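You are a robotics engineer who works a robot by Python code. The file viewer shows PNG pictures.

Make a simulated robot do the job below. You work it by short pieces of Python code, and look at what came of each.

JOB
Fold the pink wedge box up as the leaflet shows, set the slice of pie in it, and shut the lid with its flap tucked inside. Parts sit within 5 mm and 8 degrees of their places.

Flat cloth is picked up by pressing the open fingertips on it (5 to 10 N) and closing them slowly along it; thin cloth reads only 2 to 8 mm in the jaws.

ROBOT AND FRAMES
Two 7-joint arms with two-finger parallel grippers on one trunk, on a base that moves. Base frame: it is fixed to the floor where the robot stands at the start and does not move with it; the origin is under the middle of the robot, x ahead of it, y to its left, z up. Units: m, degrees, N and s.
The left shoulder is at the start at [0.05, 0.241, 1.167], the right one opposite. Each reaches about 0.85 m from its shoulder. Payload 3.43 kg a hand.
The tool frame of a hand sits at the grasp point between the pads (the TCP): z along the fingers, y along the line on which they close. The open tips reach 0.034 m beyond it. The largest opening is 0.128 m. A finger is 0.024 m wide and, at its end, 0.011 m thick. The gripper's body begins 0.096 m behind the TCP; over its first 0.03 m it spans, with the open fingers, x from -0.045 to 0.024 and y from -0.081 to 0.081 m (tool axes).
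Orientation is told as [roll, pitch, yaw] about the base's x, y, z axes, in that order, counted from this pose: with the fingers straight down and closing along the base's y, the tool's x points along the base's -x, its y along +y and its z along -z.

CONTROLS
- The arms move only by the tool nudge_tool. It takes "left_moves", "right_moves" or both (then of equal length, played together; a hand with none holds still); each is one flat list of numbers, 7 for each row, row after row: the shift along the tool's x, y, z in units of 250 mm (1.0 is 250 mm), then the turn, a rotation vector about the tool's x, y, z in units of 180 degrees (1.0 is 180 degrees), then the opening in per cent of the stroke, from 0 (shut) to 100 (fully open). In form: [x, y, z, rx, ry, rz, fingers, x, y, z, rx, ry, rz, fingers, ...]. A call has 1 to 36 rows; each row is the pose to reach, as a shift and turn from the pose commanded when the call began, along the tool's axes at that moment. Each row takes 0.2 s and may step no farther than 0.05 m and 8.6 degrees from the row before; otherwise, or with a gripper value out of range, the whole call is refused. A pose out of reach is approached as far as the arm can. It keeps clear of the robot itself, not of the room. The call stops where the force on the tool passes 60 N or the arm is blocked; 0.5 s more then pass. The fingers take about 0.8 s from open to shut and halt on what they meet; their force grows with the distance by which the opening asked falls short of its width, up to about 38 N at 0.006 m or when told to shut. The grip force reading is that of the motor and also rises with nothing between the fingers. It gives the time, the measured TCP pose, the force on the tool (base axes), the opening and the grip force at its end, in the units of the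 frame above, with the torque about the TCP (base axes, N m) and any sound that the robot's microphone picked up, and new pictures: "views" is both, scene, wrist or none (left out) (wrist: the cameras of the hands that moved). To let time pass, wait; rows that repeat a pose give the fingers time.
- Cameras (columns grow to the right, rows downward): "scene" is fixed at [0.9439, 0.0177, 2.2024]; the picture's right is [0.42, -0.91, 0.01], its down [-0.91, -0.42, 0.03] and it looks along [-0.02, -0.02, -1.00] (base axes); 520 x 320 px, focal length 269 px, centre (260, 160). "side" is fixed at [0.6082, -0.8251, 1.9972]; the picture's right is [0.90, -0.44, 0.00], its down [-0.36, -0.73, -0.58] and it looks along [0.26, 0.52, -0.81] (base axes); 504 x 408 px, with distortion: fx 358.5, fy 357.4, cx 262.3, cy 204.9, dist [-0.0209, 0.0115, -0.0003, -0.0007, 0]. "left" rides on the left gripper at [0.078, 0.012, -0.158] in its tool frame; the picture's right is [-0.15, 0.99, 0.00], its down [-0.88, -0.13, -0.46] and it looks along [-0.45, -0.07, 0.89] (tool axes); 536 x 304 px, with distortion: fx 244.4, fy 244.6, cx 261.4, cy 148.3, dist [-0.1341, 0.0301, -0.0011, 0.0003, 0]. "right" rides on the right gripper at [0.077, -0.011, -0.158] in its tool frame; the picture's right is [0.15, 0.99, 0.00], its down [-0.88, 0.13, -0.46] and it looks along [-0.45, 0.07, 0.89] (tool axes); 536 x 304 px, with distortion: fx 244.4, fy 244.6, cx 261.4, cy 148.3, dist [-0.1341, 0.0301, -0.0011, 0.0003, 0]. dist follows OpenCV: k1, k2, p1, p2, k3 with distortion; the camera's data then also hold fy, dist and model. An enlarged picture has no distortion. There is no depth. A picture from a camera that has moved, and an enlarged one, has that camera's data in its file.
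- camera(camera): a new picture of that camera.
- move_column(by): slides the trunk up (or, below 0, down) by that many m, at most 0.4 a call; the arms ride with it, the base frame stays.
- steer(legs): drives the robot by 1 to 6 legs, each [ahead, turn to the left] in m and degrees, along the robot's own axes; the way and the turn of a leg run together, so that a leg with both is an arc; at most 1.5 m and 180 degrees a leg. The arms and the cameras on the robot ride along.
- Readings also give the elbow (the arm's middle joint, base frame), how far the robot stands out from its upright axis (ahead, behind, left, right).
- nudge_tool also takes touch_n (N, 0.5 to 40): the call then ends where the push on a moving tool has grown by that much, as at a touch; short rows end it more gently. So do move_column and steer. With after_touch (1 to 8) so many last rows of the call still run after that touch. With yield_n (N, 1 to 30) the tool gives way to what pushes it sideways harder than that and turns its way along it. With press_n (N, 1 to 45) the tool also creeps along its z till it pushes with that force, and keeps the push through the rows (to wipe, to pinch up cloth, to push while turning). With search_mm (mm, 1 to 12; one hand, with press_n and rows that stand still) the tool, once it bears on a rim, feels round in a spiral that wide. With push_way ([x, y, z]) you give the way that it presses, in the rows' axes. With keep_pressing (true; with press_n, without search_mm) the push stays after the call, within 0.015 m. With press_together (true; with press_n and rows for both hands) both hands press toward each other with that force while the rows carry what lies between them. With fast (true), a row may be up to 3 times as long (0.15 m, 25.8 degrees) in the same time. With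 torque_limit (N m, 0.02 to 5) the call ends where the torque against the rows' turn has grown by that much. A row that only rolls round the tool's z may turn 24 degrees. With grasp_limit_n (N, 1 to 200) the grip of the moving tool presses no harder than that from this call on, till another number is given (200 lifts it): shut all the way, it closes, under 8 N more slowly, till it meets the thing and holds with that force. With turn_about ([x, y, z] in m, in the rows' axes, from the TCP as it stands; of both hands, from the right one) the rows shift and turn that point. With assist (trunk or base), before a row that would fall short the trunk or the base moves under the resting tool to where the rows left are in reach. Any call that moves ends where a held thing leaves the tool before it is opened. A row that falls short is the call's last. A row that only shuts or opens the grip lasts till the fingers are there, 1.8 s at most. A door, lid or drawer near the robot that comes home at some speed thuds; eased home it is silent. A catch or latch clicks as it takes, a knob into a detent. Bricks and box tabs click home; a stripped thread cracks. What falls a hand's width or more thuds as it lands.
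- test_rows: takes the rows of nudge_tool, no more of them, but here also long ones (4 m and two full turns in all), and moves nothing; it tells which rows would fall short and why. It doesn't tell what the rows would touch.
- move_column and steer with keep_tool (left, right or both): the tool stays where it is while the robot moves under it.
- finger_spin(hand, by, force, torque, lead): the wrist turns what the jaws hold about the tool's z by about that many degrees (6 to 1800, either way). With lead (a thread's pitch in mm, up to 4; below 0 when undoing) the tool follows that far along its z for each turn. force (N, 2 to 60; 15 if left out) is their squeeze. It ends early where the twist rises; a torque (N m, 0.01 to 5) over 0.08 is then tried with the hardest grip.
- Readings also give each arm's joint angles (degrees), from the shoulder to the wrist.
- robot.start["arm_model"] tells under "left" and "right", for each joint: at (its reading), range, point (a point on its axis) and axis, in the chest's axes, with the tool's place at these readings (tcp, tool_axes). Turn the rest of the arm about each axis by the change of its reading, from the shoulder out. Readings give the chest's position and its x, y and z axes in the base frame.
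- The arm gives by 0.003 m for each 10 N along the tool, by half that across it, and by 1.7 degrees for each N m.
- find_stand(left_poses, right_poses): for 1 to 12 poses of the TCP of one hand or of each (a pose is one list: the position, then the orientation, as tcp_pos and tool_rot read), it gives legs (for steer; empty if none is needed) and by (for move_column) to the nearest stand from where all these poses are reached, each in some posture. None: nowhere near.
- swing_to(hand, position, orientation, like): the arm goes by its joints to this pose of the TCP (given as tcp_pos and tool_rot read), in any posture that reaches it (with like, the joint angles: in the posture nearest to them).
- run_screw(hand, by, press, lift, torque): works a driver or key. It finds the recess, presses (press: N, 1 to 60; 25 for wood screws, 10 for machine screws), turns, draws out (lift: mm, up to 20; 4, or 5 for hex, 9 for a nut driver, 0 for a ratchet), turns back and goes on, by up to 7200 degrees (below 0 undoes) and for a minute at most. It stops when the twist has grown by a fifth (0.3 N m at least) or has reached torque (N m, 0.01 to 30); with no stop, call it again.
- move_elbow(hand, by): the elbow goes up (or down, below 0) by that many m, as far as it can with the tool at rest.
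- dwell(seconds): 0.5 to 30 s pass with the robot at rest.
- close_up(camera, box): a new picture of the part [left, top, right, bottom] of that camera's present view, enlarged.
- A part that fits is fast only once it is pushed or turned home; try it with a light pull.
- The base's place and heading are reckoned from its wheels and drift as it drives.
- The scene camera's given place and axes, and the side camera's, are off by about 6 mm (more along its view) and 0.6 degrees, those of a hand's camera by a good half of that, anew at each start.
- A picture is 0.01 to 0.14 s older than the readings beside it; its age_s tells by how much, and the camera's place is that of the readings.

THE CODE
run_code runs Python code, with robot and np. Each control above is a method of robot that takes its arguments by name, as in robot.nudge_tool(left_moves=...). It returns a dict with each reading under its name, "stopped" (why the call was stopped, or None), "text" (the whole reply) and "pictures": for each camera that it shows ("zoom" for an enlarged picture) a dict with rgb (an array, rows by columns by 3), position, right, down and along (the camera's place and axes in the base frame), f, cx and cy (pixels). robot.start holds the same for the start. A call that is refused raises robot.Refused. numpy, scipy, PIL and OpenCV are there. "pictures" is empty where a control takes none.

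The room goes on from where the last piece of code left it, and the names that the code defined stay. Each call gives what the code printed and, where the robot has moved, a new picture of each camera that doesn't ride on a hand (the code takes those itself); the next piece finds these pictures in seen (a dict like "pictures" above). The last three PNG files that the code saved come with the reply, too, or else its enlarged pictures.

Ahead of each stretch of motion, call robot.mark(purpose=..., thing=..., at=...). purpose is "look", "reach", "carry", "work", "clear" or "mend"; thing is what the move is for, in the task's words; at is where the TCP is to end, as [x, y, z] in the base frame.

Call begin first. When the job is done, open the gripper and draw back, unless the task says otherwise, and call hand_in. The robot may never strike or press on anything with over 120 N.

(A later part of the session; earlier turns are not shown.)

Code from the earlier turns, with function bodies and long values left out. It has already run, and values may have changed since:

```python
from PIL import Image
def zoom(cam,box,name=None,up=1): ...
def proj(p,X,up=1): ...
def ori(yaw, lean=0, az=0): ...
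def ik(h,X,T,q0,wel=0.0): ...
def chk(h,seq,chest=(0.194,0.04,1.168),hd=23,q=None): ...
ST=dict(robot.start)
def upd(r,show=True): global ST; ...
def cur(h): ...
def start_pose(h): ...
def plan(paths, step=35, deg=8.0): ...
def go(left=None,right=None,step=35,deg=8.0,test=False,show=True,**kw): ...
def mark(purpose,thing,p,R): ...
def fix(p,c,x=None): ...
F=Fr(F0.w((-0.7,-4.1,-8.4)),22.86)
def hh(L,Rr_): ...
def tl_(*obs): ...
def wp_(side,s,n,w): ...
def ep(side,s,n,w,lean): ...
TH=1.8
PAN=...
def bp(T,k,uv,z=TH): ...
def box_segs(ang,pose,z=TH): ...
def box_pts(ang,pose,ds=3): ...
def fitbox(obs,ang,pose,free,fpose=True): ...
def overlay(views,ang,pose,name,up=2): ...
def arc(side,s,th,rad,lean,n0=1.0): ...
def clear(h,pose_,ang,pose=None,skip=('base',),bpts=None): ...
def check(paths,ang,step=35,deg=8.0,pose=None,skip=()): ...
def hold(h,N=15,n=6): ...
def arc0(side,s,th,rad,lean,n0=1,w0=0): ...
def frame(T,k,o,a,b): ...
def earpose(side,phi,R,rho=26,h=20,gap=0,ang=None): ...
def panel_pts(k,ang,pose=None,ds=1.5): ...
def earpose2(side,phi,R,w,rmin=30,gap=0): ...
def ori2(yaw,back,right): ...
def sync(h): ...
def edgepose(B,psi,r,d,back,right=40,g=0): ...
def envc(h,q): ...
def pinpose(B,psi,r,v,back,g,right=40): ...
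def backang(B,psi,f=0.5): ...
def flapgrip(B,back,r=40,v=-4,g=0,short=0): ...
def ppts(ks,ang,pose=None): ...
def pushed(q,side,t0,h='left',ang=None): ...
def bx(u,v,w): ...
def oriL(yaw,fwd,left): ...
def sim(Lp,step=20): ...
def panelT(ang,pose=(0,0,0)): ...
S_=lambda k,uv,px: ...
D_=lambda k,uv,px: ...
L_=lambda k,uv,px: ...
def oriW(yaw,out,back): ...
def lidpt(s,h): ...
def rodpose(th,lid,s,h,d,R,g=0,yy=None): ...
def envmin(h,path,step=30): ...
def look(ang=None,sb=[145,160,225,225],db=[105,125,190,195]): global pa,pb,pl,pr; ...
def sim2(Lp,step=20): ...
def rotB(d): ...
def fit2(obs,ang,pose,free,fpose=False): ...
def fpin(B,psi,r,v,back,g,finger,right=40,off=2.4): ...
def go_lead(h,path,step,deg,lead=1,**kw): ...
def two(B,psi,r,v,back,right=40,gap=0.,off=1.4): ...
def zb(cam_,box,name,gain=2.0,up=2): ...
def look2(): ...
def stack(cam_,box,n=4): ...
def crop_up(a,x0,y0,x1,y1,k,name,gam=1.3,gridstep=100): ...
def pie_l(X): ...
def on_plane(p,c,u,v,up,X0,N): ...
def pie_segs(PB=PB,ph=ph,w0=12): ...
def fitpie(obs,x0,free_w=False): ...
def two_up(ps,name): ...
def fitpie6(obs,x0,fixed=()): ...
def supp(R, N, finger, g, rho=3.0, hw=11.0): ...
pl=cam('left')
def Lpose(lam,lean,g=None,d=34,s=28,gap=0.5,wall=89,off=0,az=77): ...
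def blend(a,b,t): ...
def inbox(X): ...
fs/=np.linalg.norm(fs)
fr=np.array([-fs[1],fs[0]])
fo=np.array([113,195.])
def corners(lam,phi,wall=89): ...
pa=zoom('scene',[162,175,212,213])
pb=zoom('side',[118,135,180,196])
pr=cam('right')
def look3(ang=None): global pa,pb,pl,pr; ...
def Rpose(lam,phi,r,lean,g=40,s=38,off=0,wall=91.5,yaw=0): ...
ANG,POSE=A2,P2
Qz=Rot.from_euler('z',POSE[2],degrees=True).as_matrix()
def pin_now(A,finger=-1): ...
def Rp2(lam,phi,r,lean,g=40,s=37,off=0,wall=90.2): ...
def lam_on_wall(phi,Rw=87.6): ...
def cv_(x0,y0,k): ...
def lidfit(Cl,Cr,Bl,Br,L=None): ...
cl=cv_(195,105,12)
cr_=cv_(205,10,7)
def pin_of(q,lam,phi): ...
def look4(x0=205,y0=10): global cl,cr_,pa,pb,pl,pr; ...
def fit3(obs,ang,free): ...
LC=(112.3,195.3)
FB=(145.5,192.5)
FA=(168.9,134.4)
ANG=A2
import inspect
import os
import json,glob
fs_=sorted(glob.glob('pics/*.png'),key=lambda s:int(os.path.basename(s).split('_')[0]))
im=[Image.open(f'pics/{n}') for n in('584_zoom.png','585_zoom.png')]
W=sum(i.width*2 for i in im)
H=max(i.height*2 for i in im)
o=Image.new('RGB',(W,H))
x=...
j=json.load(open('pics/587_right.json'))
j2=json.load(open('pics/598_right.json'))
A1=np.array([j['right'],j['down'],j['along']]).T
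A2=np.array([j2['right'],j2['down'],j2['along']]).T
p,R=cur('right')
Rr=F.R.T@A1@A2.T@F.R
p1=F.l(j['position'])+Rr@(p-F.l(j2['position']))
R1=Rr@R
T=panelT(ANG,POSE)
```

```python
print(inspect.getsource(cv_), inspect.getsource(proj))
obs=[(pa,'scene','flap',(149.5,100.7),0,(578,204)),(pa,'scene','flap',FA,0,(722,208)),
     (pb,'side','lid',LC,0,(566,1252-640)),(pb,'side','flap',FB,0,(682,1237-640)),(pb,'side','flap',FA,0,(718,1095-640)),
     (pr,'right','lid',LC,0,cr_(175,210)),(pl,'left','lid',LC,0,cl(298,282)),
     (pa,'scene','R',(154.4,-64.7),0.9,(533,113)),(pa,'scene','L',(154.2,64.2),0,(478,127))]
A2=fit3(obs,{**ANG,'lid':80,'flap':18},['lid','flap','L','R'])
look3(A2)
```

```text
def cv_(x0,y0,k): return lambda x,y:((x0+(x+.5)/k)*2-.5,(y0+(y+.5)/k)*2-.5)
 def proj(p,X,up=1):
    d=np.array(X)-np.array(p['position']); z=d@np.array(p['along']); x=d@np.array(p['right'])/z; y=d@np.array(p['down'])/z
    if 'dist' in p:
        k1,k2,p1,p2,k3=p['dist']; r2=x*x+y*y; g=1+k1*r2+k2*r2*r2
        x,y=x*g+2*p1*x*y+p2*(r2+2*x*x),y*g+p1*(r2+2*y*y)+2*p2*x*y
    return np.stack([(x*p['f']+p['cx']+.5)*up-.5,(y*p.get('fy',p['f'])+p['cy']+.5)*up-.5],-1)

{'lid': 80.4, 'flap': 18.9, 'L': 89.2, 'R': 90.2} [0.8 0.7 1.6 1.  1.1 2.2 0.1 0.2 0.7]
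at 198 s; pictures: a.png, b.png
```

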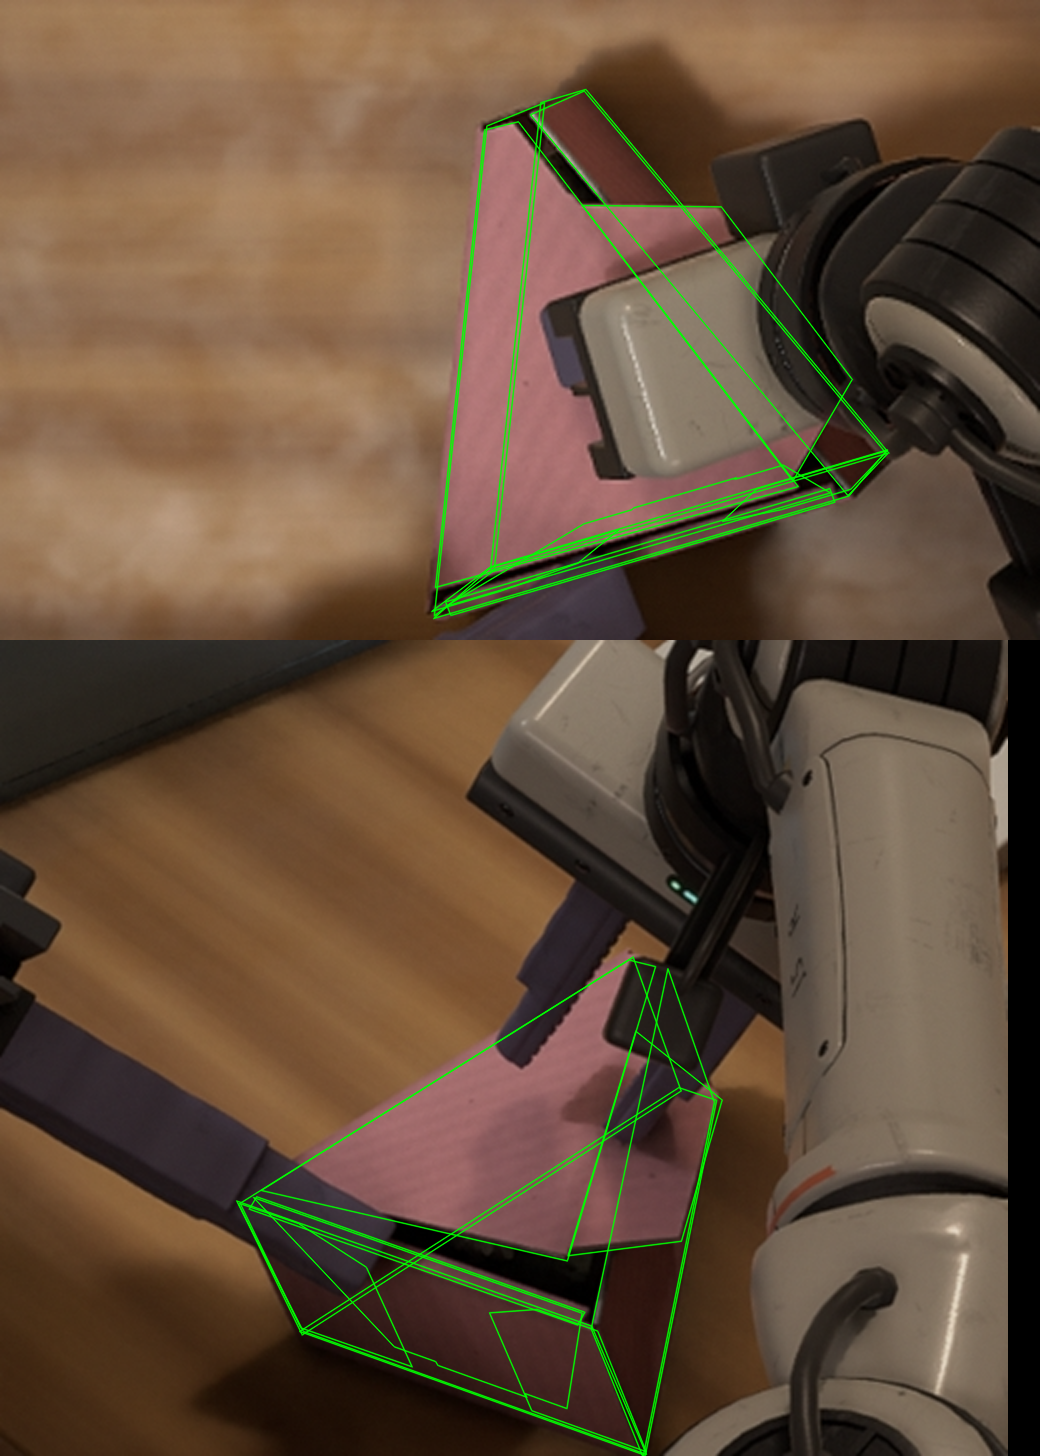

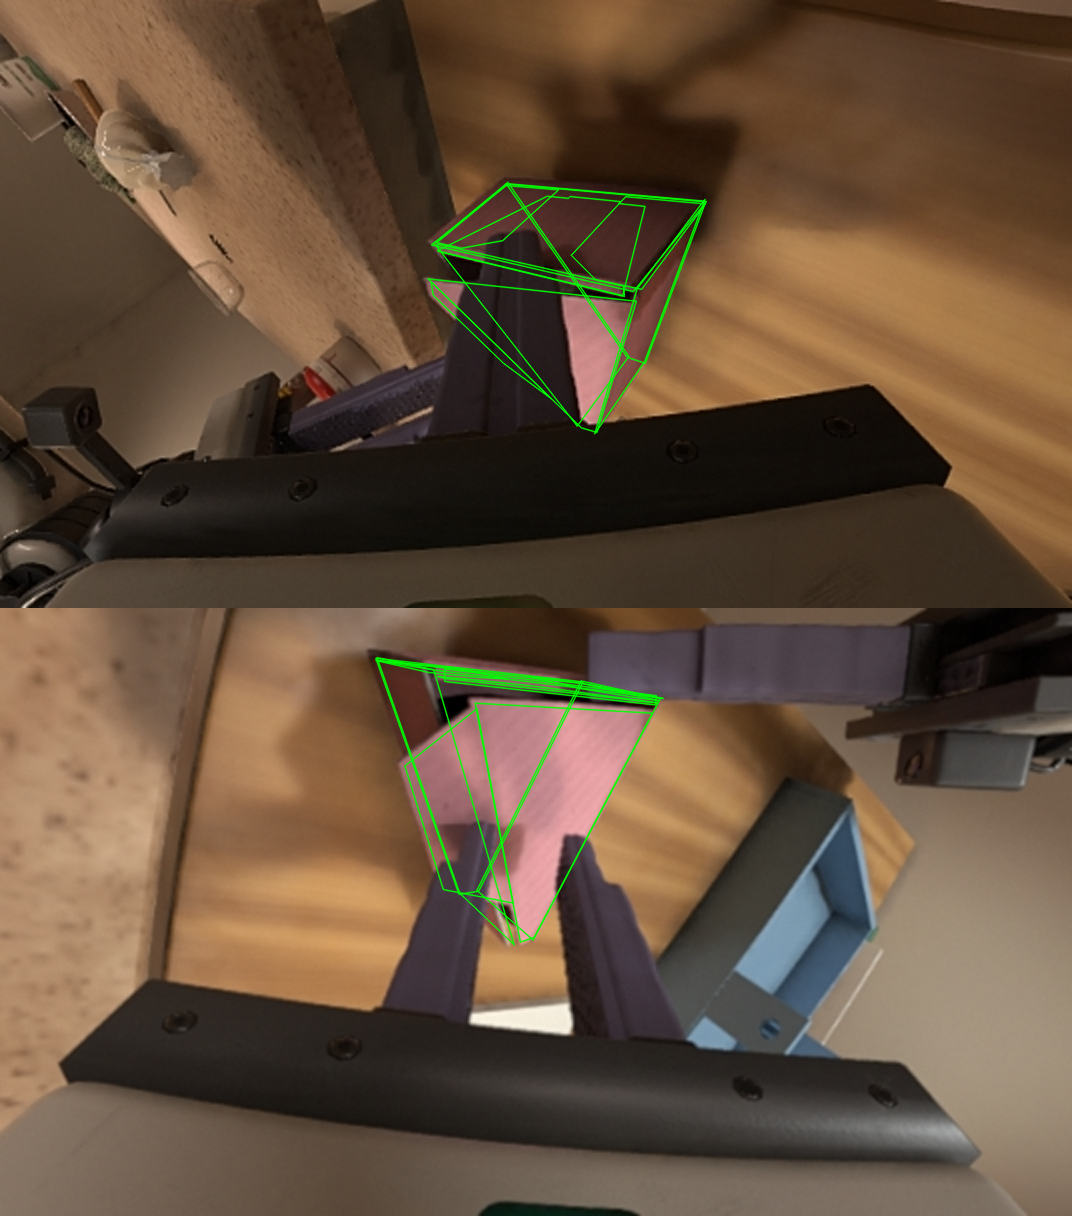

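```python
ANG=dict(A2)
from matplotlib.path import Path as MP
def dense(k,st=1.0):
    P=np.array(PAN[k][2],float); g=np.mgrid[P[:,0].min():P[:,0].max():st,P[:,1].min():P[:,1].max():st].reshape(2,-1).T
    g=g[MP(P).contains_points(g)]; e=np.vstack([P[i]+np.linspace(0,1,int(np.linalg.norm(P[(i+1)%len(P)]-P[i])*2)+2)[:,None]*(P[(i+1)%len(P)]-P[i]) for i in range(len(P))])
    g=np.vstack([g,e]); return np.vstack([np.c_[g,np.full(len(g),z)] for z in(0,TH)])
DP={k:dense(k) for k in('lid','flap','R','L','strip')}
def fd(q,finger,k,A,rho=1.5):
    T=panelT(A,POSE); Q=DP[k]@T[k][0].T+T[k][1]; x=(Q-q[0])@q[1]; x[:,1]=finger*x[:,1]-q[2]/2
    b=np.array([(-12,12),(0,10.5),(-100,-2.5)],float); d=np.maximum(b[:,0]+rho-x,x-b[:,1]+rho); dd=np.linalg.norm(np.maximum(d,0),axis=1)+np.minimum(d.max(1),0)-rho
    return round(float(dd.min()),1)
def Epose(lam,phi,lean,g,o=6,s=30,off=0,yaw=0,r=30,L=None):
    A={**ANG,'lid':lam,'flap':phi,'L':L or ANG['L']}; T=panelT(A,POSE); X=bp(T,'flap',fo+fs*s+fr*r,0); R=Qz@ori(yaw,lean,-90)
    return (X-R@[11.5,-g/2+off,-2.5-o],R,g)
def rep(q,lam,phi,L=None):
    A={**ANG,'lid':lam,'flap':phi,'L':L or ANG['L']}
    print((lam,phi),inbox(q[0]).round(1),'Rf: flap',fd(q,-1,'flap',A),'wall',fd(q,-1,'R',A),'| Lf: lid',fd(q,1,'lid',A),'| A,B',[tuple(float(y) for y in x) for x in corners(lam,phi,A['L'])],'hh',hh((*cur('left'),0),q)[0])
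def fdir(lam,phi,s=30,r=30,tl=0.0,tf=50):
    T=panelT({**ANG,'lid':lam,'flap':phi},POSE); X=bp(T,'flap',fo+fs*s+fr*r,0)
    J=[]
    for k in('lid','flap'):
        a,b=[bp(T,k,x,TH/2) for x in PAN[k][1]]; J.append(np.cross((b-a)/np.linalg.norm(b-a),X-a))
    f=np.linalg.pinv(np.array(J))@[tl,tf]; return inbox(X).round(1),(Qz.T@f).round(1)
for lam,phi,lean,g in[(80,19,12,62),(79,30,13,62),(77,42,15,62),(73,56,17,62),(68,70,18,62),(62,84,19,62),(56,98,20,62),(50,110,22,62)]:
    rep(Epose(lam,phi,lean,g),lam,phi); print('    ',*fdir(lam,phi,tl=10))
```

```text
Traceback (most recent call last):
  File "code157", line 2, in <module>
    from matplotlib.path import Path as MP
ModuleNotFoundError: No module named 'matplotlib'
at 198 s; pictures: none, as the robot has not moved
```

```python
import cv2
def dense(k,st=1.0):
    P=np.array(PAN[k][2],float); g=np.mgrid[P[:,0].min():P[:,0].max():st,P[:,1].min():P[:,1].max():st].reshape(2,-1).T
    g=g[[cv2.pointPolygonTest(P.astype(np.float32),(float(a),float(b)),False)>0 for a,b in g]]; e=np.vstack([P[i]+np.linspace(0,1,int(np.linalg.norm(P[(i+1)%len(P)]-P[i])*2)+2)[:,None]*(P[(i+1)%len(P)]-P[i]) for i in range(len(P))])
    g=np.vstack([g,e]); return np.vstack([np.c_[g,np.full(len(g),z)] for z in(0,TH)])
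DP={k:dense(k) for k in('lid','flap','R','L','strip')}
def fd(q,finger,k,A,rho=1.5):
    T=panelT(A,POSE); Q=DP[k]@T[k][0].T+T[k][1]; x=(Q-q[0])@q[1]; x[:,1]=finger*x[:,1]-q[2]/2
    b=np.array([(-12,12),(0,10.5),(-100,-2.5)],float); d=np.maximum(b[:,0]+rho-x,x-b[:,1]+rho); dd=np.linalg.norm(np.maximum(d,0),axis=1)+np.minimum(d.max(1),0)-rho
    return round(float(dd.min()),1)
def Epose(lam,phi,lean,g,o=6,s=30,off=0,yaw=0,r=30,L=None):
    A={**ANG,'lid':lam,'flap':phi,'L':L or ANG['L']}; T=panelT(A,POSE); X=bp(T,'flap',fo+fs*s+fr*r,0); R=Qz@ori(yaw,lean,-90)
    return (X-R@[11.5,-g/2+off,-2.5-o],R,g)
def rep(q,lam,phi,L=None):
    A={**ANG,'lid':lam,'flap':phi,'L':L or ANG['L']}
    print((lam,phi),inbox(q[0]).round(1),'Rf: flap',fd(q,-1,'flap',A),'wall',fd(q,-1,'R',A),'| Lf: lid',fd(q,1,'lid',A),'| A,B',[tuple(float(y) for y in x) for x in corners(lam,phi,A['L'])],'hh',hh((*cur('left'),0),q)[0])
def fdir(lam,phi,s=30,r=30,tl=0.0,tf=50):
    T=panelT({**ANG,'lid':lam,'flap':phi},POSE); X=bp(T,'flap',fo+fs*s+fr*r,0)
    J=[]
    for k in('lid','flap'):
        a,b=[bp(T,k,x,TH/2) for x in PAN[k][1]]; J.append(np.cross((b-a)/np.linalg.norm(b-a),X-a))
    f=np.linalg.pinv(np.array(J))@[tl,tf]; return inbox(X).round(1),(Qz.T@f).round(1)
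rep((*cur('right'),26.4),80.4,18.9)
for lam,phi,lean,g in[(80,19,12,62),(79,30,13,62),(77,42,15,62),(73,56,17,62),(68,70,18,62),(62,84,19,62),(56,98,20,62),(50,110,22,62)]:
    rep(Epose(lam,phi,lean,g),lam,phi); print('    ',*fdir(lam,phi,tl=10))
```

```text
(80.4, 18.9) [ 65.8 -24.3  84.7] Rf: flap -0.5 wall 11.4 | Lf: lid 21.2 | A,B [(-25.7, 3.2), (-25.0, 11.5)] hh 55.8
(80, 19) [ 58.3 -36.1  71.7] Rf: flap 0.2 wall 23.1 | Lf: lid 8.3 | A,B [(-25.7, 3.7), (-24.9, 12.2)] hh 44.0
     [ 46.8 -68.2  73.6] [-3.9  5.1 -0.4]
(79, 30) [ 57.  -34.9  68.6] Rf: flap 0.2 wall 21.0 | Lf: lid 5.0 | A,B [(-24.2, -0.7), (-23.3, 8.7)] hh 42.2
     [ 45.5 -67.   69.9] [-2.4  3.2 -0.2]
(77, 42) [ 55.3 -32.5  67.6] Rf: flap 0.2 wall 17.9 | Lf: lid 3.8 | A,B [(-21.5, -4.0), (-20.4, 7.0)] hh 40.5
     [ 43.8 -64.7  67.8] [-1.6  2.4 -0.2]
(73, 56) [ 52.7 -28.6  69.9] Rf: flap 0.2 wall 13.2 | Lf: lid 4.4 | A,B [(-17.3, -5.1), (-15.6, 8.9)] hh 38.6
     [ 41.2 -60.8  68.9] [-1.2  1.9 -0.2]
(68, 70) [ 49.9 -23.5  74. ] Rf: flap 0.2 wall 8.2 | Lf: lid 6.0 | A,B [(-12.1, -4.4), (-9.6, 13.3)] hh 36.9
     [ 38.4 -55.6  72.5] [-1.   1.6 -0.2]
(62, 84) [ 47.1 -17.1  80.4] Rf: flap 0.1 wall 8.3 | Lf: lid 9.7 | A,B [(-6.0, -1.7), (-2.2, 20.2)] hh 36.1
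     [ 35.6 -49.1  78.3] [-0.8  1.5 -0.3]
(56, 98) [44.7 -9.3 87.2] Rf: flap 0.1 wall 12.1 | Lf: lid 14.5 | A,B [(0.8, 1.6), (6.3, 27.5)] hh 35.6
     [ 33.2 -41.4  84.6] [-0.7  1.5 -0.4]
(50, 110) [43.3 -1.5 95.1] Rf: flap 0.0 wall 18.7 | Lf: lid 20.6 | A,B [(7.3, 5.6), (14.6, 35.2)] hh 36.5
     [ 31.8 -33.4  91.4] [-0.6  1.5 -0.5]
at 198 s; pictures: none, as the robot has not moved
```

```python
def lam_held(q,phi=19):
    for lam in np.arange(45,95,0.5):
        A={**ANG,'lid':lam,'flap':phi}
        if min(fd(q,f,k,A) for f in(-1,1) for k in('lid','flap'))>=-0.5: return lam
for lean in(4,6,8,10): rep(Epose(84,19,lean,62,off=-6),84,19)
W2=Epose(83.5,19,7,62,off=0); W2=(W2[0]-W2[1][:,1]*6+Qz@[1.5,0,0],W2[1],62); rep(W2,83.5,19)
W1=(W2[0]+[0,0,10],Qz@ori(0,10,-90),62)
for q in plan({'right':[W1,W2]},6,4)['right']: print(inbox(q[0]).round(1),round(q[2]),lam_held(q),hh((*cur('left'),0),q))
go(right=[W1,W2],step=6,deg=4,test=True)
```

```text
(84, 19) [ 58.1 -31.2  60.5] Rf: flap -4.4 wall 18.0 | Lf: lid -3.0 | A,B [(-25.8, -1.2), (-25.3, 4.3)] hh 40.9
(84, 19) [ 58.1 -31.   61.8] Rf: flap -4.4 wall 17.9 | Lf: lid -0.9 | A,B [(-25.8, -1.2), (-25.3, 4.3)] hh 41.0
(84, 19) [ 58.1 -30.8  63.1] Rf: flap -4.4 wall 17.7 | Lf: lid 1.5 | A,B [(-25.8, -1.2), (-25.3, 4.3)] hh 41.3
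(84, 19) [ 58.1 -30.7  64.5] Rf: flap -4.4 wall 17.6 | Lf: lid 3.9 | A,B [(-25.8, -1.2), (-25.3, 4.3)] hh 41.8
(83.5, 19) [ 59.6 -42.8  61.9] Rf: flap 6.3 wall 29.3 | Lf: lid -1.7 | A,B [(-25.8, -0.6), (-25.3, 5.2)] hh 45.0
[ 65.6 -25.6  82.3] 32 59.5 (54.7, 'tipp', 'tipm')
[ 64.4 -29.1  80.2] 38 61.5 (53.0, 'tipp', 'tipm')
[ 63.2 -32.5  78.1] 44 63.5 (51.2, 'tipp', 'tipm')
[ 62.  -35.9  76.1] 50 66.0 (49.3, 'tipp', 'tipm')
[ 60.8 -39.3  74. ] 56 69.0 (47.5, 'tipp', 'tipm')
[ 59.6 -42.8  71.9] 62 72.5 (45.9, 'tipp', 'tipm')
[ 59.6 -42.8  66.9] 62 78.5 (45.1, 'tipp', 'tipm')
[ 59.6 -42.8  61.9] 62 85.5 (45.0, 'tipp', 'tipm')
8 rows: every row is in reach
at 198 s; pictures: scene, side
```

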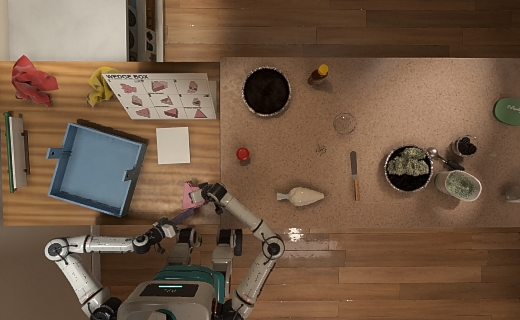

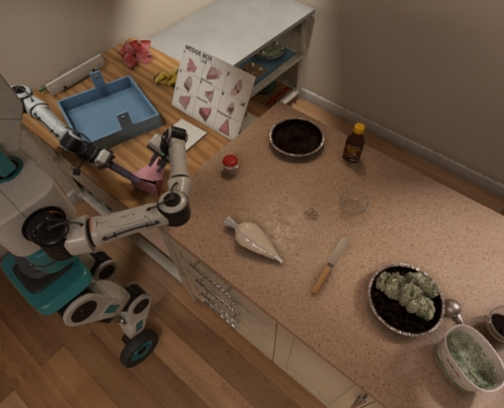

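```python
W2=(W2[0]+[0,0,1.5],W2[1],62)
mark('mend','tuck flap of the lid',W2[0],W2[1])
r=go_lead('right',[W1,W2],5,3.5,lead=2)
print(inbox(cur('right')[0]).round(1)); look4(170,20)
```

```text
t 199.9 stopped: None ["right joints allow a turn about the tool's z of: [330.0, -40.0]"]
  left tip [-29.  -35.9  66.7] z [ 0.386 -0.594 -0.706] F [-1.2  0.5 15.7] g 0.0 gf 26.3 q [83, 43, -99, 134, 44, -49, 118]
  right tip [ 51.4 -64.5  65. ] z [-0.034  0.113 -0.993] F [0.6 0.4 0.3] g 62.0 gf 0.2 q [98, 22, -100, 88, -77, 78, -134]
[ 59.8 -44.   65. ]
at 200 s; pictures: scene, side, a.png, b.png, c.png
```

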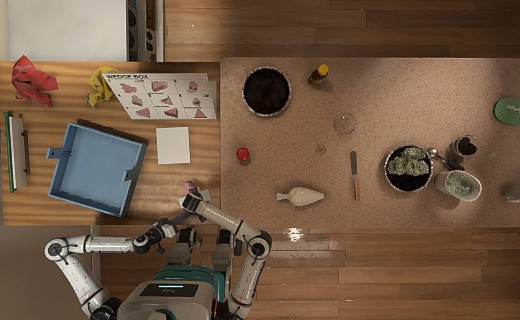

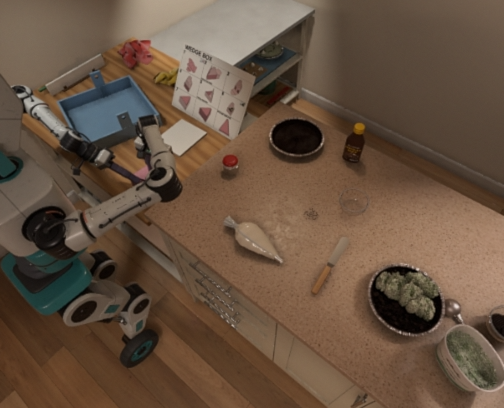

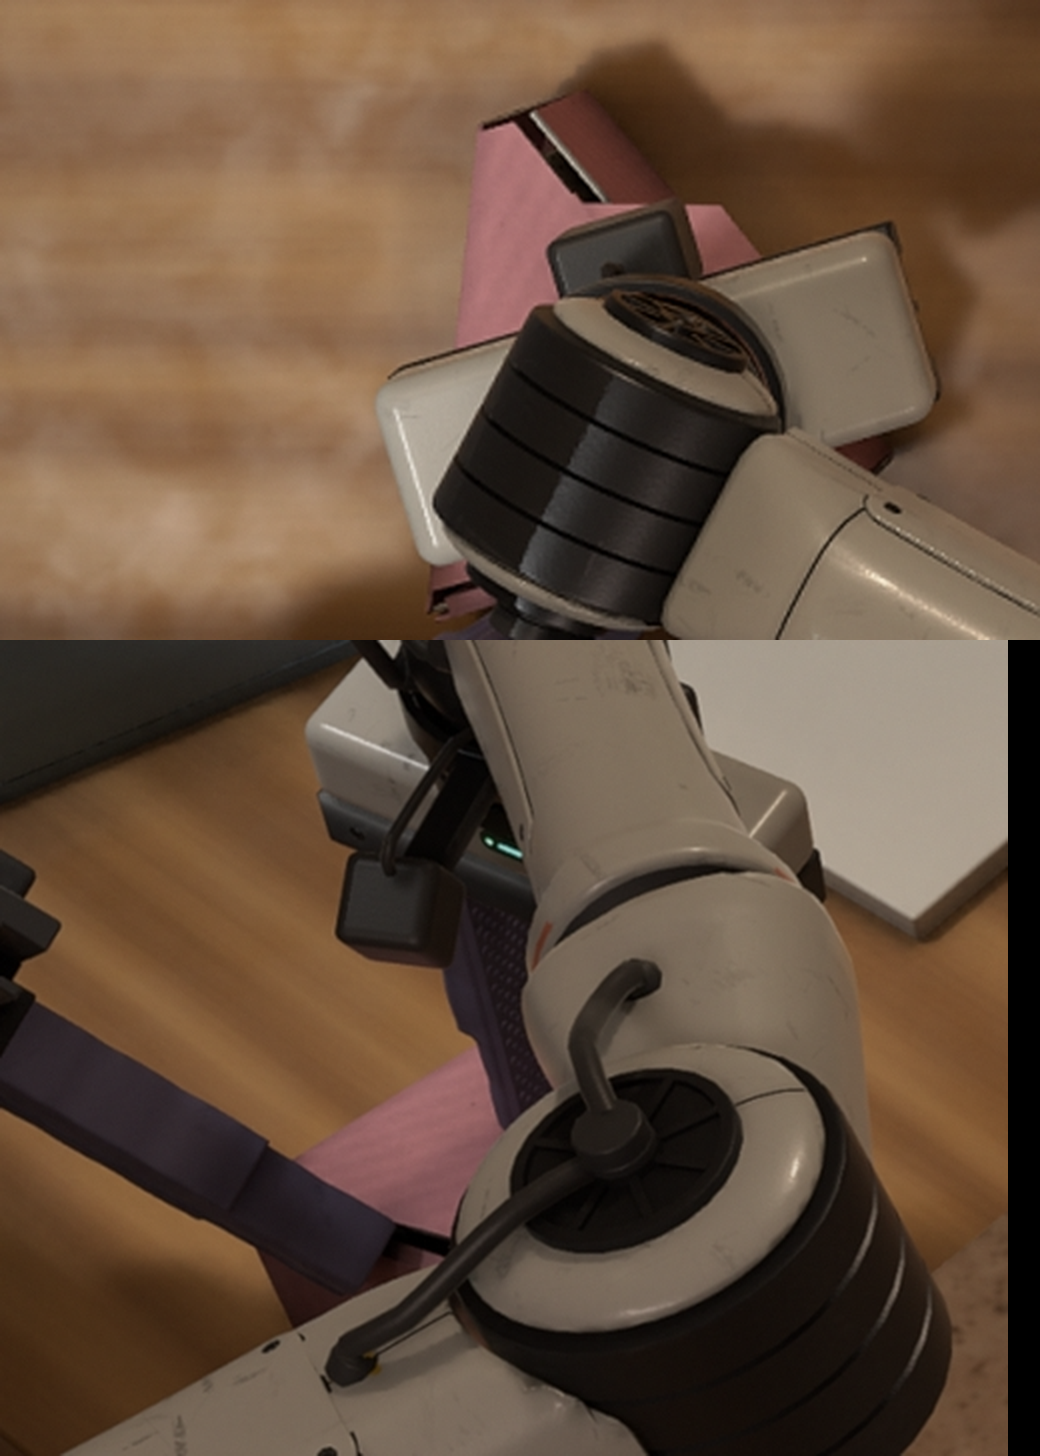

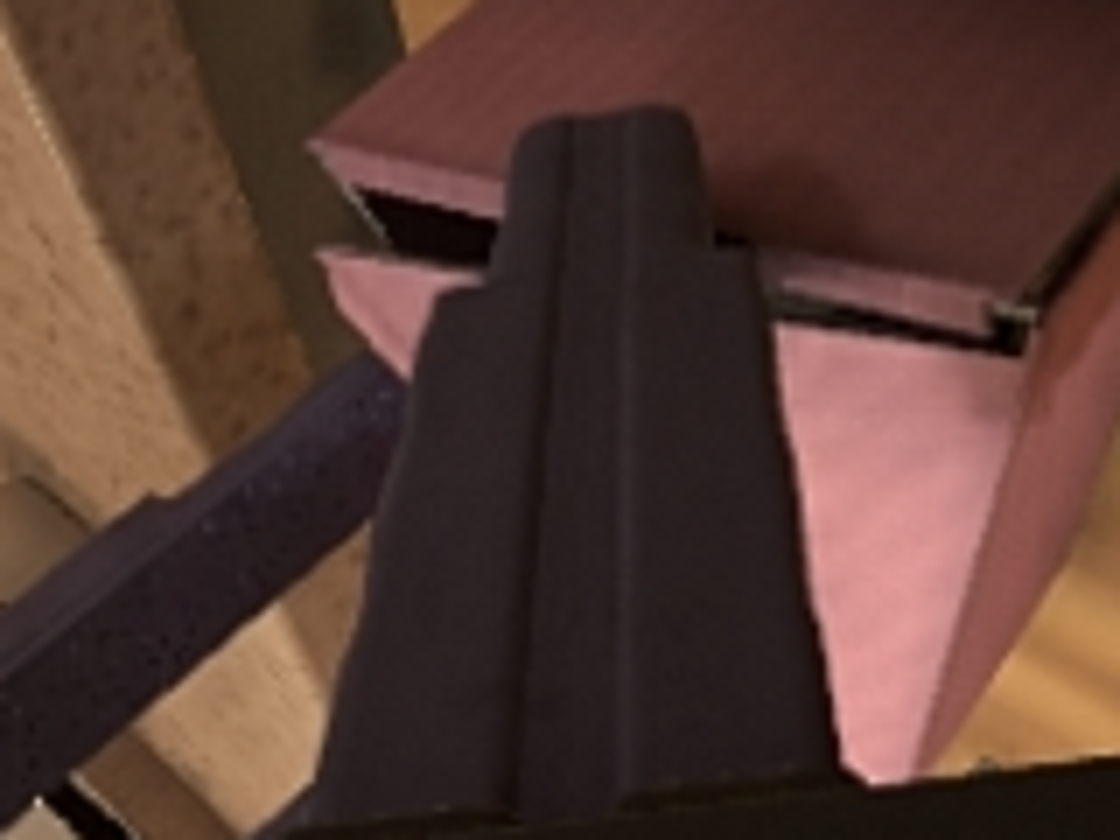

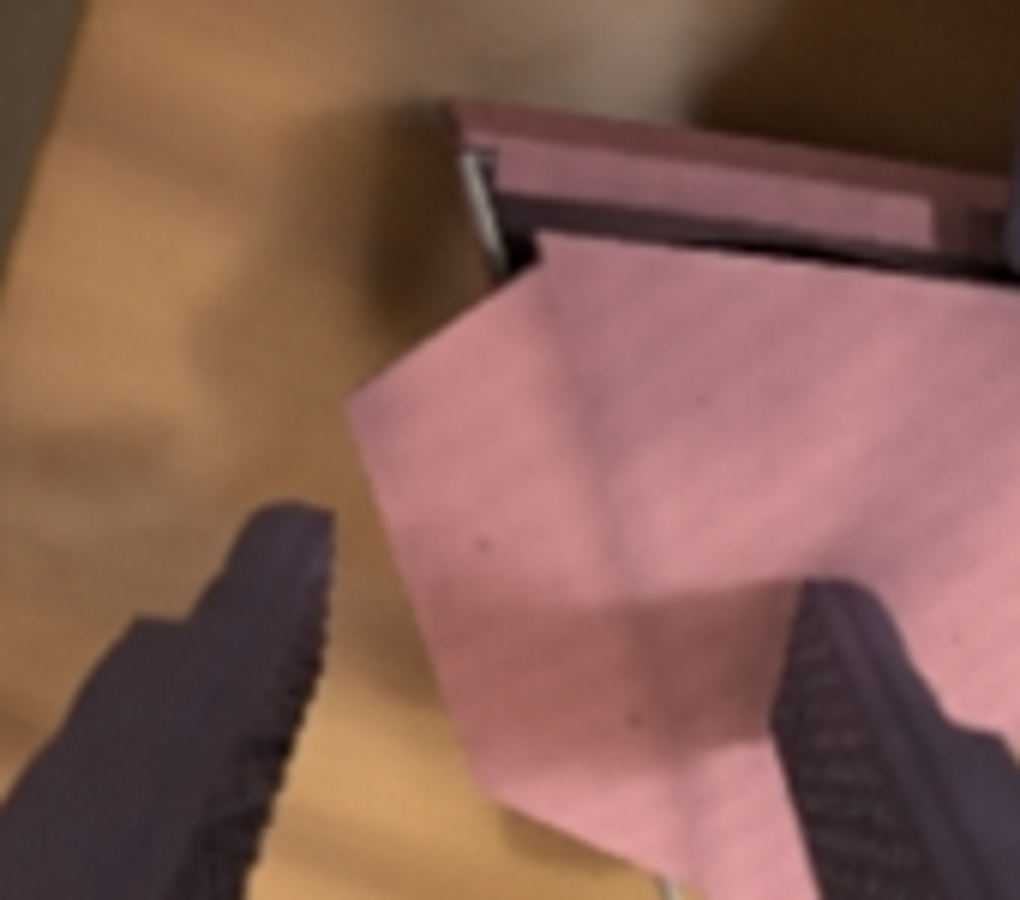

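```python
def ff(q,d): return (q[0]+Qz@np.array(d,float),q[1],q[2])
seq=[(84,19,8,(0,0.5,0)),(83.5,30,12,(-1,2,0)),(81,42,15,(-1,2,0)),(77,56,17,(-1,1.5,0))]
path=[]
for lam,phi,lean,d in seq:
    q=Epose(lam,phi,lean,62,o=7,s=31); rep(q,lam,phi); path.append(ff(q,d))
mark('work','tuck flap of the lid',path[-1][0],path[-1][1])
r=go(right=[(*path[0],3)]+path[1:],step=2,deg=2,touch_n=9)
print(inbox(cur('right')[0]).round(1),inbox(path[-1][0]).round(1),(Qz.T@F.R.T@ST['right_force']).round(1)); look4(170,20)
```

```text
(84, 19) [ 59.  -36.2  61.2] Rf: flap 0.2 wall 23.1 | Lf: lid -1.0 | A,B [(-25.8, -1.2), (-25.3, 4.3)] hh 43.0
(83.5, 30) [ 57.9 -34.5  58.9] Rf: flap 0.2 wall 20.9 | Lf: lid -1.3 | A,B [(-24.0, -6.1), (-23.5, -0.2)] hh 41.7
(81, 42) [ 56.1 -32.   59.5] Rf: flap 0.2 wall 17.7 | Lf: lid -0.9 | A,B [(-21.2, -8.7), (-20.5, -0.8)] hh 40.0
(77, 56) [ 53.6 -28.1  61.9] Rf: flap 0.2 wall 13.0 | Lf: lid -0.1 | A,B [(-16.9, -9.7), (-15.9, 1.3)] hh 37.9
t 202.3 stopped: None ["right joints allow a turn about the tool's z of: [340.0, -30.0]"]
  left tip [-29.1 -35.9  66.6] z [ 0.386 -0.592 -0.708] F [-1.9  1.9 16.1] g 0.0 gf 26.1 q [83, 43, -99, 134, 44, -49, 118]
  right tip [ 41.5 -52.5  63.4] z [-0.083  0.266 -0.96 ] F [ 3.8 -4.8  0.7] g 62.7 gf 2.4 q [94, 27, -97, 90, -74, 74, -138]
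[ 54.  -29.5  63.4] [ 52.6 -26.6  61.9] [ 2.2 -5.7  0.7]
at 202 s; pictures: scene, side, a.png, b.png, c.png
```

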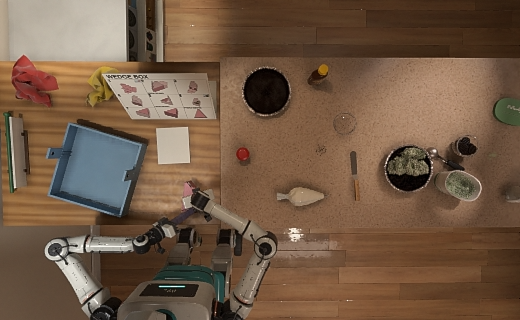

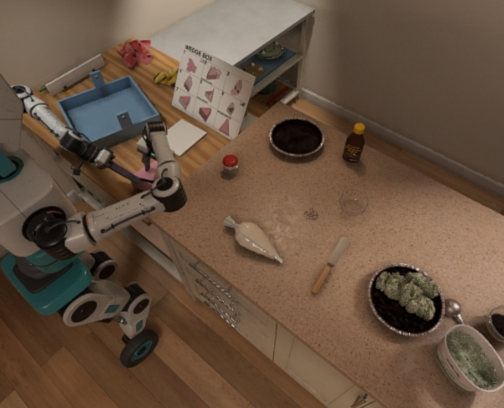

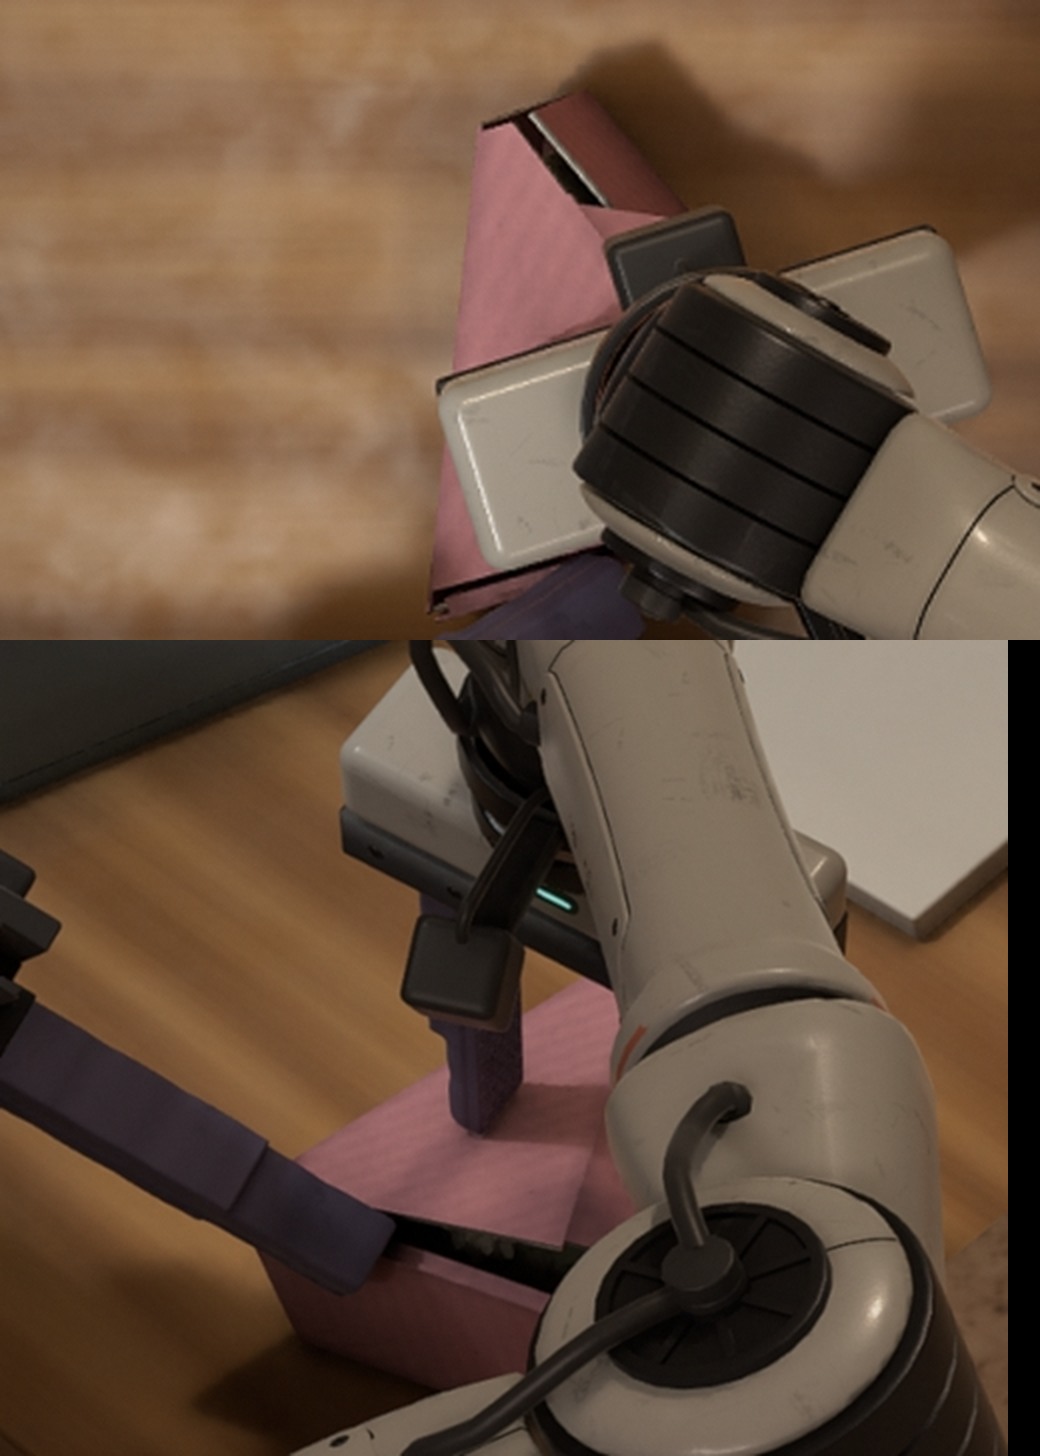

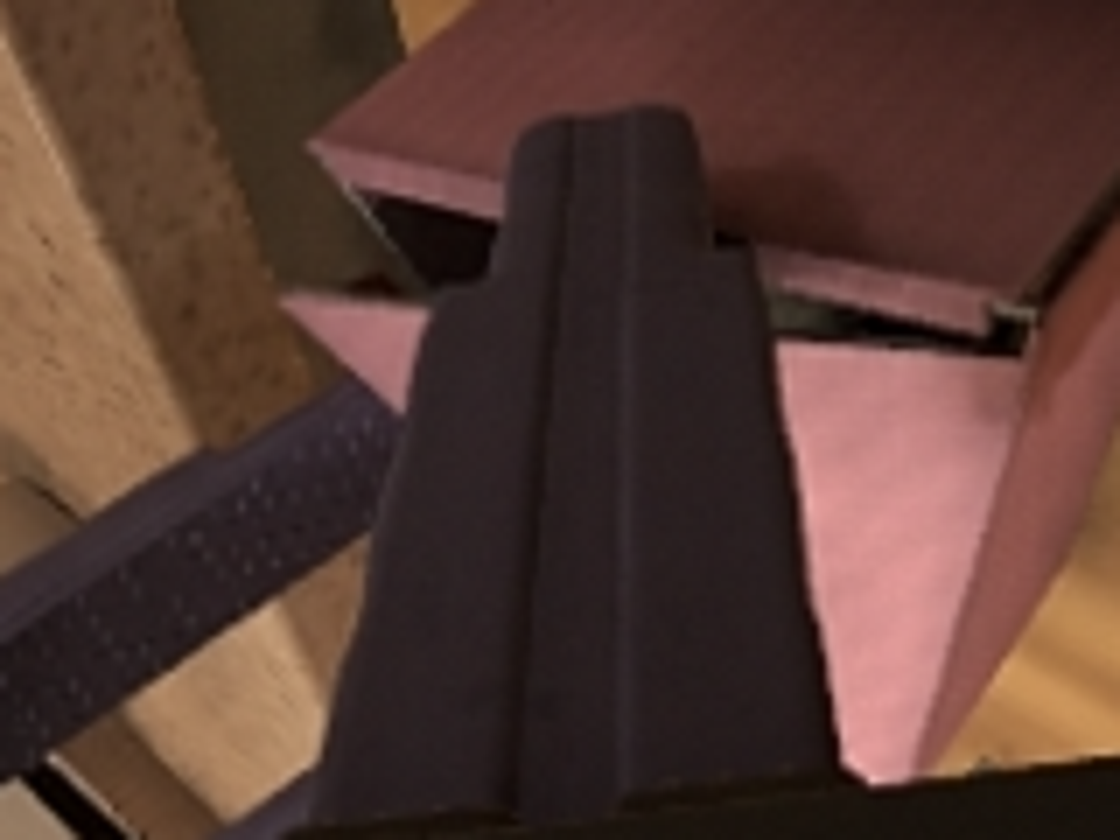

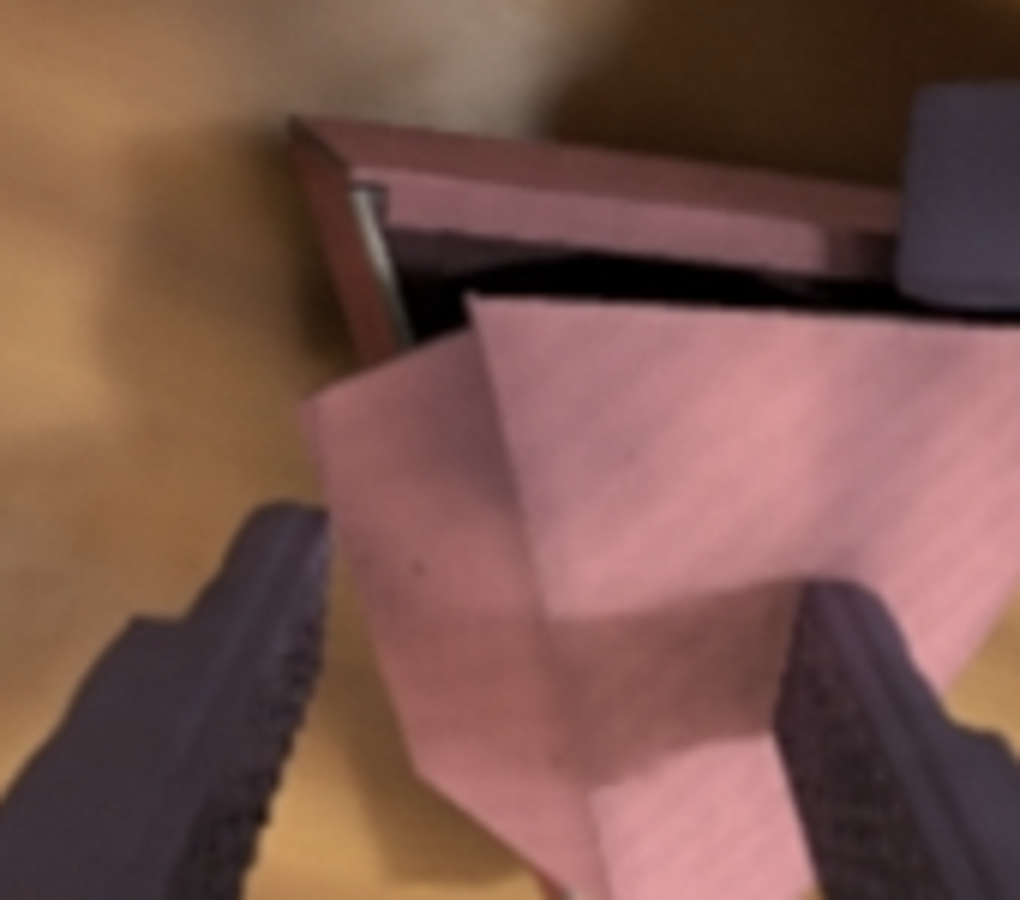

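```python
obs=[(pa,'scene','flap',(149.5,100.7),0,(578,204)),
     (pb,'side','lid',LC,0,(559,1247-640)),(pl,'left','lid',LC,0,cl(279,303)),
     (pr,'right','lid',LC,0,cr_(468,295)),(pr,'right','flap',FB,0,cr_(300,404)),(pr,'right','flap',FA,0,cr_(418,770)),
     (pa,'scene','R',(154.4,-64.7),0.9,(532,113)),(pa,'scene','L',(154.2,64.2),0,(478,127))]
A2=fit3(obs,{**ANG,'lid':77,'flap':50},['lid','flap','L','R'])
T=panelT(A2,POSE)
for k,uv,z,px in[('lid',LC,0,(468,295)),('flap',FB,0,(300,404)),('flap',FA,0,(418,770)),('R',(24.4,-119.7),0.9,(360,190)),('base',(0,-62),0,(292,120))]:
    print(k,((proj(fix(pr,'right'),F.w(bp(T,k,uv,z)),2)-cr_(*px))*3).round())
qn=(*cur('right'),ST['right_width']*1000); rep(qn,A2['lid'],A2['flap'])
print(fdir(A2['lid'],A2['flap'],tl=10,tf=100))
for lam,phi,lean,g in[(71,70,19,62),(63,84,20,62),(56,98,21,62),(50,110,22,62)]:
    rep(Epose(lam,phi,lean,g,o=6,s=31),lam,phi)
```

```text
{'lid': 78.8, 'flap': 55.1, 'L': 89.1, 'R': 90.4} [0.6 0.5 0.5 1.2 0.3 0.  0.1 0.7]
lid [18. 14.]
flap [2. 4.]
flap [ 0. -0.]
R [4. 2.]
base [ 3. 16.]
(np.float64(78.79345628539662), np.float64(55.14934517373507)) [ 54.  -29.5  63.4] Rf: flap 0.5 wall 14.9 | Lf: lid 2.2 | A,B [(-17.0, -11.5), (-16.2, -1.8)] hh 38.6
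(array([ 41.3, -61.1,  59.3]), array([-2.5,  3.9,  0. ]))
(71, 70) [ 50.6 -23.5  69.4] Rf: flap 0.2 wall 7.5 | Lf: lid 4.5 | A,B [(-11.9, -7.7), (-10.0, 7.9)] hh 36.5
(63, 84) [ 47.9 -17.   79. ] Rf: flap 0.1 wall 6.6 | Lf: lid 9.8 | A,B [(-6.0, -2.8), (-2.4, 18.5)] hh 36.7
(56, 98) [45.6 -9.1 87.4] Rf: flap 0.1 wall 11.5 | Lf: lid 15.2 | A,B [(0.8, 1.6), (6.3, 27.5)] hh 36.8
(50, 110) [44.1 -1.3 94.7] Rf: flap 0.0 wall 18.2 | Lf: lid 20.6 | A,B [(7.3, 5.6), (14.6, 35.2)] hh 37.3
at 202 s; pictures: none, as the robot has not moved
```

```python
seq=[(71,70,17,(-1,2,0)),(63,84,18,(-1,2,0)),(56,98,19,(-1,2,0)),(49,112,21,(-1,2,0))]
path=[]
for lam,phi,lean,d in seq:
    q=Epose(lam,phi,lean,62,o=5,s=31); rep(q,lam,phi); path.append(ff(q,d))
mark('work','tuck flap of the lid',path[-1][0],path[-1][1])
r=go(right=path,step=3.5,deg=2,touch_n=6)
print(inbox(cur('right')[0]).round(1),inbox(path[-1][0]).round(1),(Qz.T@F.R.T@ST['right_force']).round(1)); look4(170,20)
```

```text
(71, 70) [ 50.6 -23.8  69.2] Rf: flap 0.2 wall 7.9 | Lf: lid 3.4 | A,B [(-11.9, -7.7), (-10.0, 7.9)] hh 36.2
(63, 84) [ 47.9 -17.3  78.9] Rf: flap 0.1 wall 7.6 | Lf: lid 8.9 | A,B [(-6.0, -2.8), (-2.4, 18.5)] hh 36.3
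(56, 98) [45.6 -9.4 87.2] Rf: flap 0.1 wall 12.7 | Lf: lid 14.4 | A,B [(0.8, 1.6), (6.3, 27.5)] hh 36.4
(49, 112) [44.  -0.1 96.2] Rf: flap 0.0 wall 20.4 | Lf: lid 21.4 | A,B [(8.4, 6.3), (16.1, 36.5)] hh 37.3
t 205.1 stopped: stopped in row 11 (right hand): the force on the tool changed by as much as was asked; the commanded pose now lies on the row's line, as far along as the tool got ["right joints allow a turn about the tool's z of: [340.0, -40.0]", "stopped in row 11 (right hand): the force on the tool changed by as much as was asked; the commanded pose now lies on the row's line, as far along as the tool got"]
  left tip [-29.1 -35.9  66.7] z [ 0.385 -0.593 -0.707] F [-1.9  1.  15.7] g 0.0 gf 26.3 q [83, 43, -99, 134, 44, -49, 118]
  right tip [ 29.7 -40.7  85.1] z [-0.083  0.293 -0.953] F [ 0.8 -1.   0. ] g 62.4 gf 0.6 q [96, 27, -95, 92, -73, 74, -135]
[ 46.4 -14.7  85.1] [43.   1.9 96.2] [ 0.4 -1.2  0. ]
at 205 s; pictures: scene, side, a.png, b.png, c.png
```

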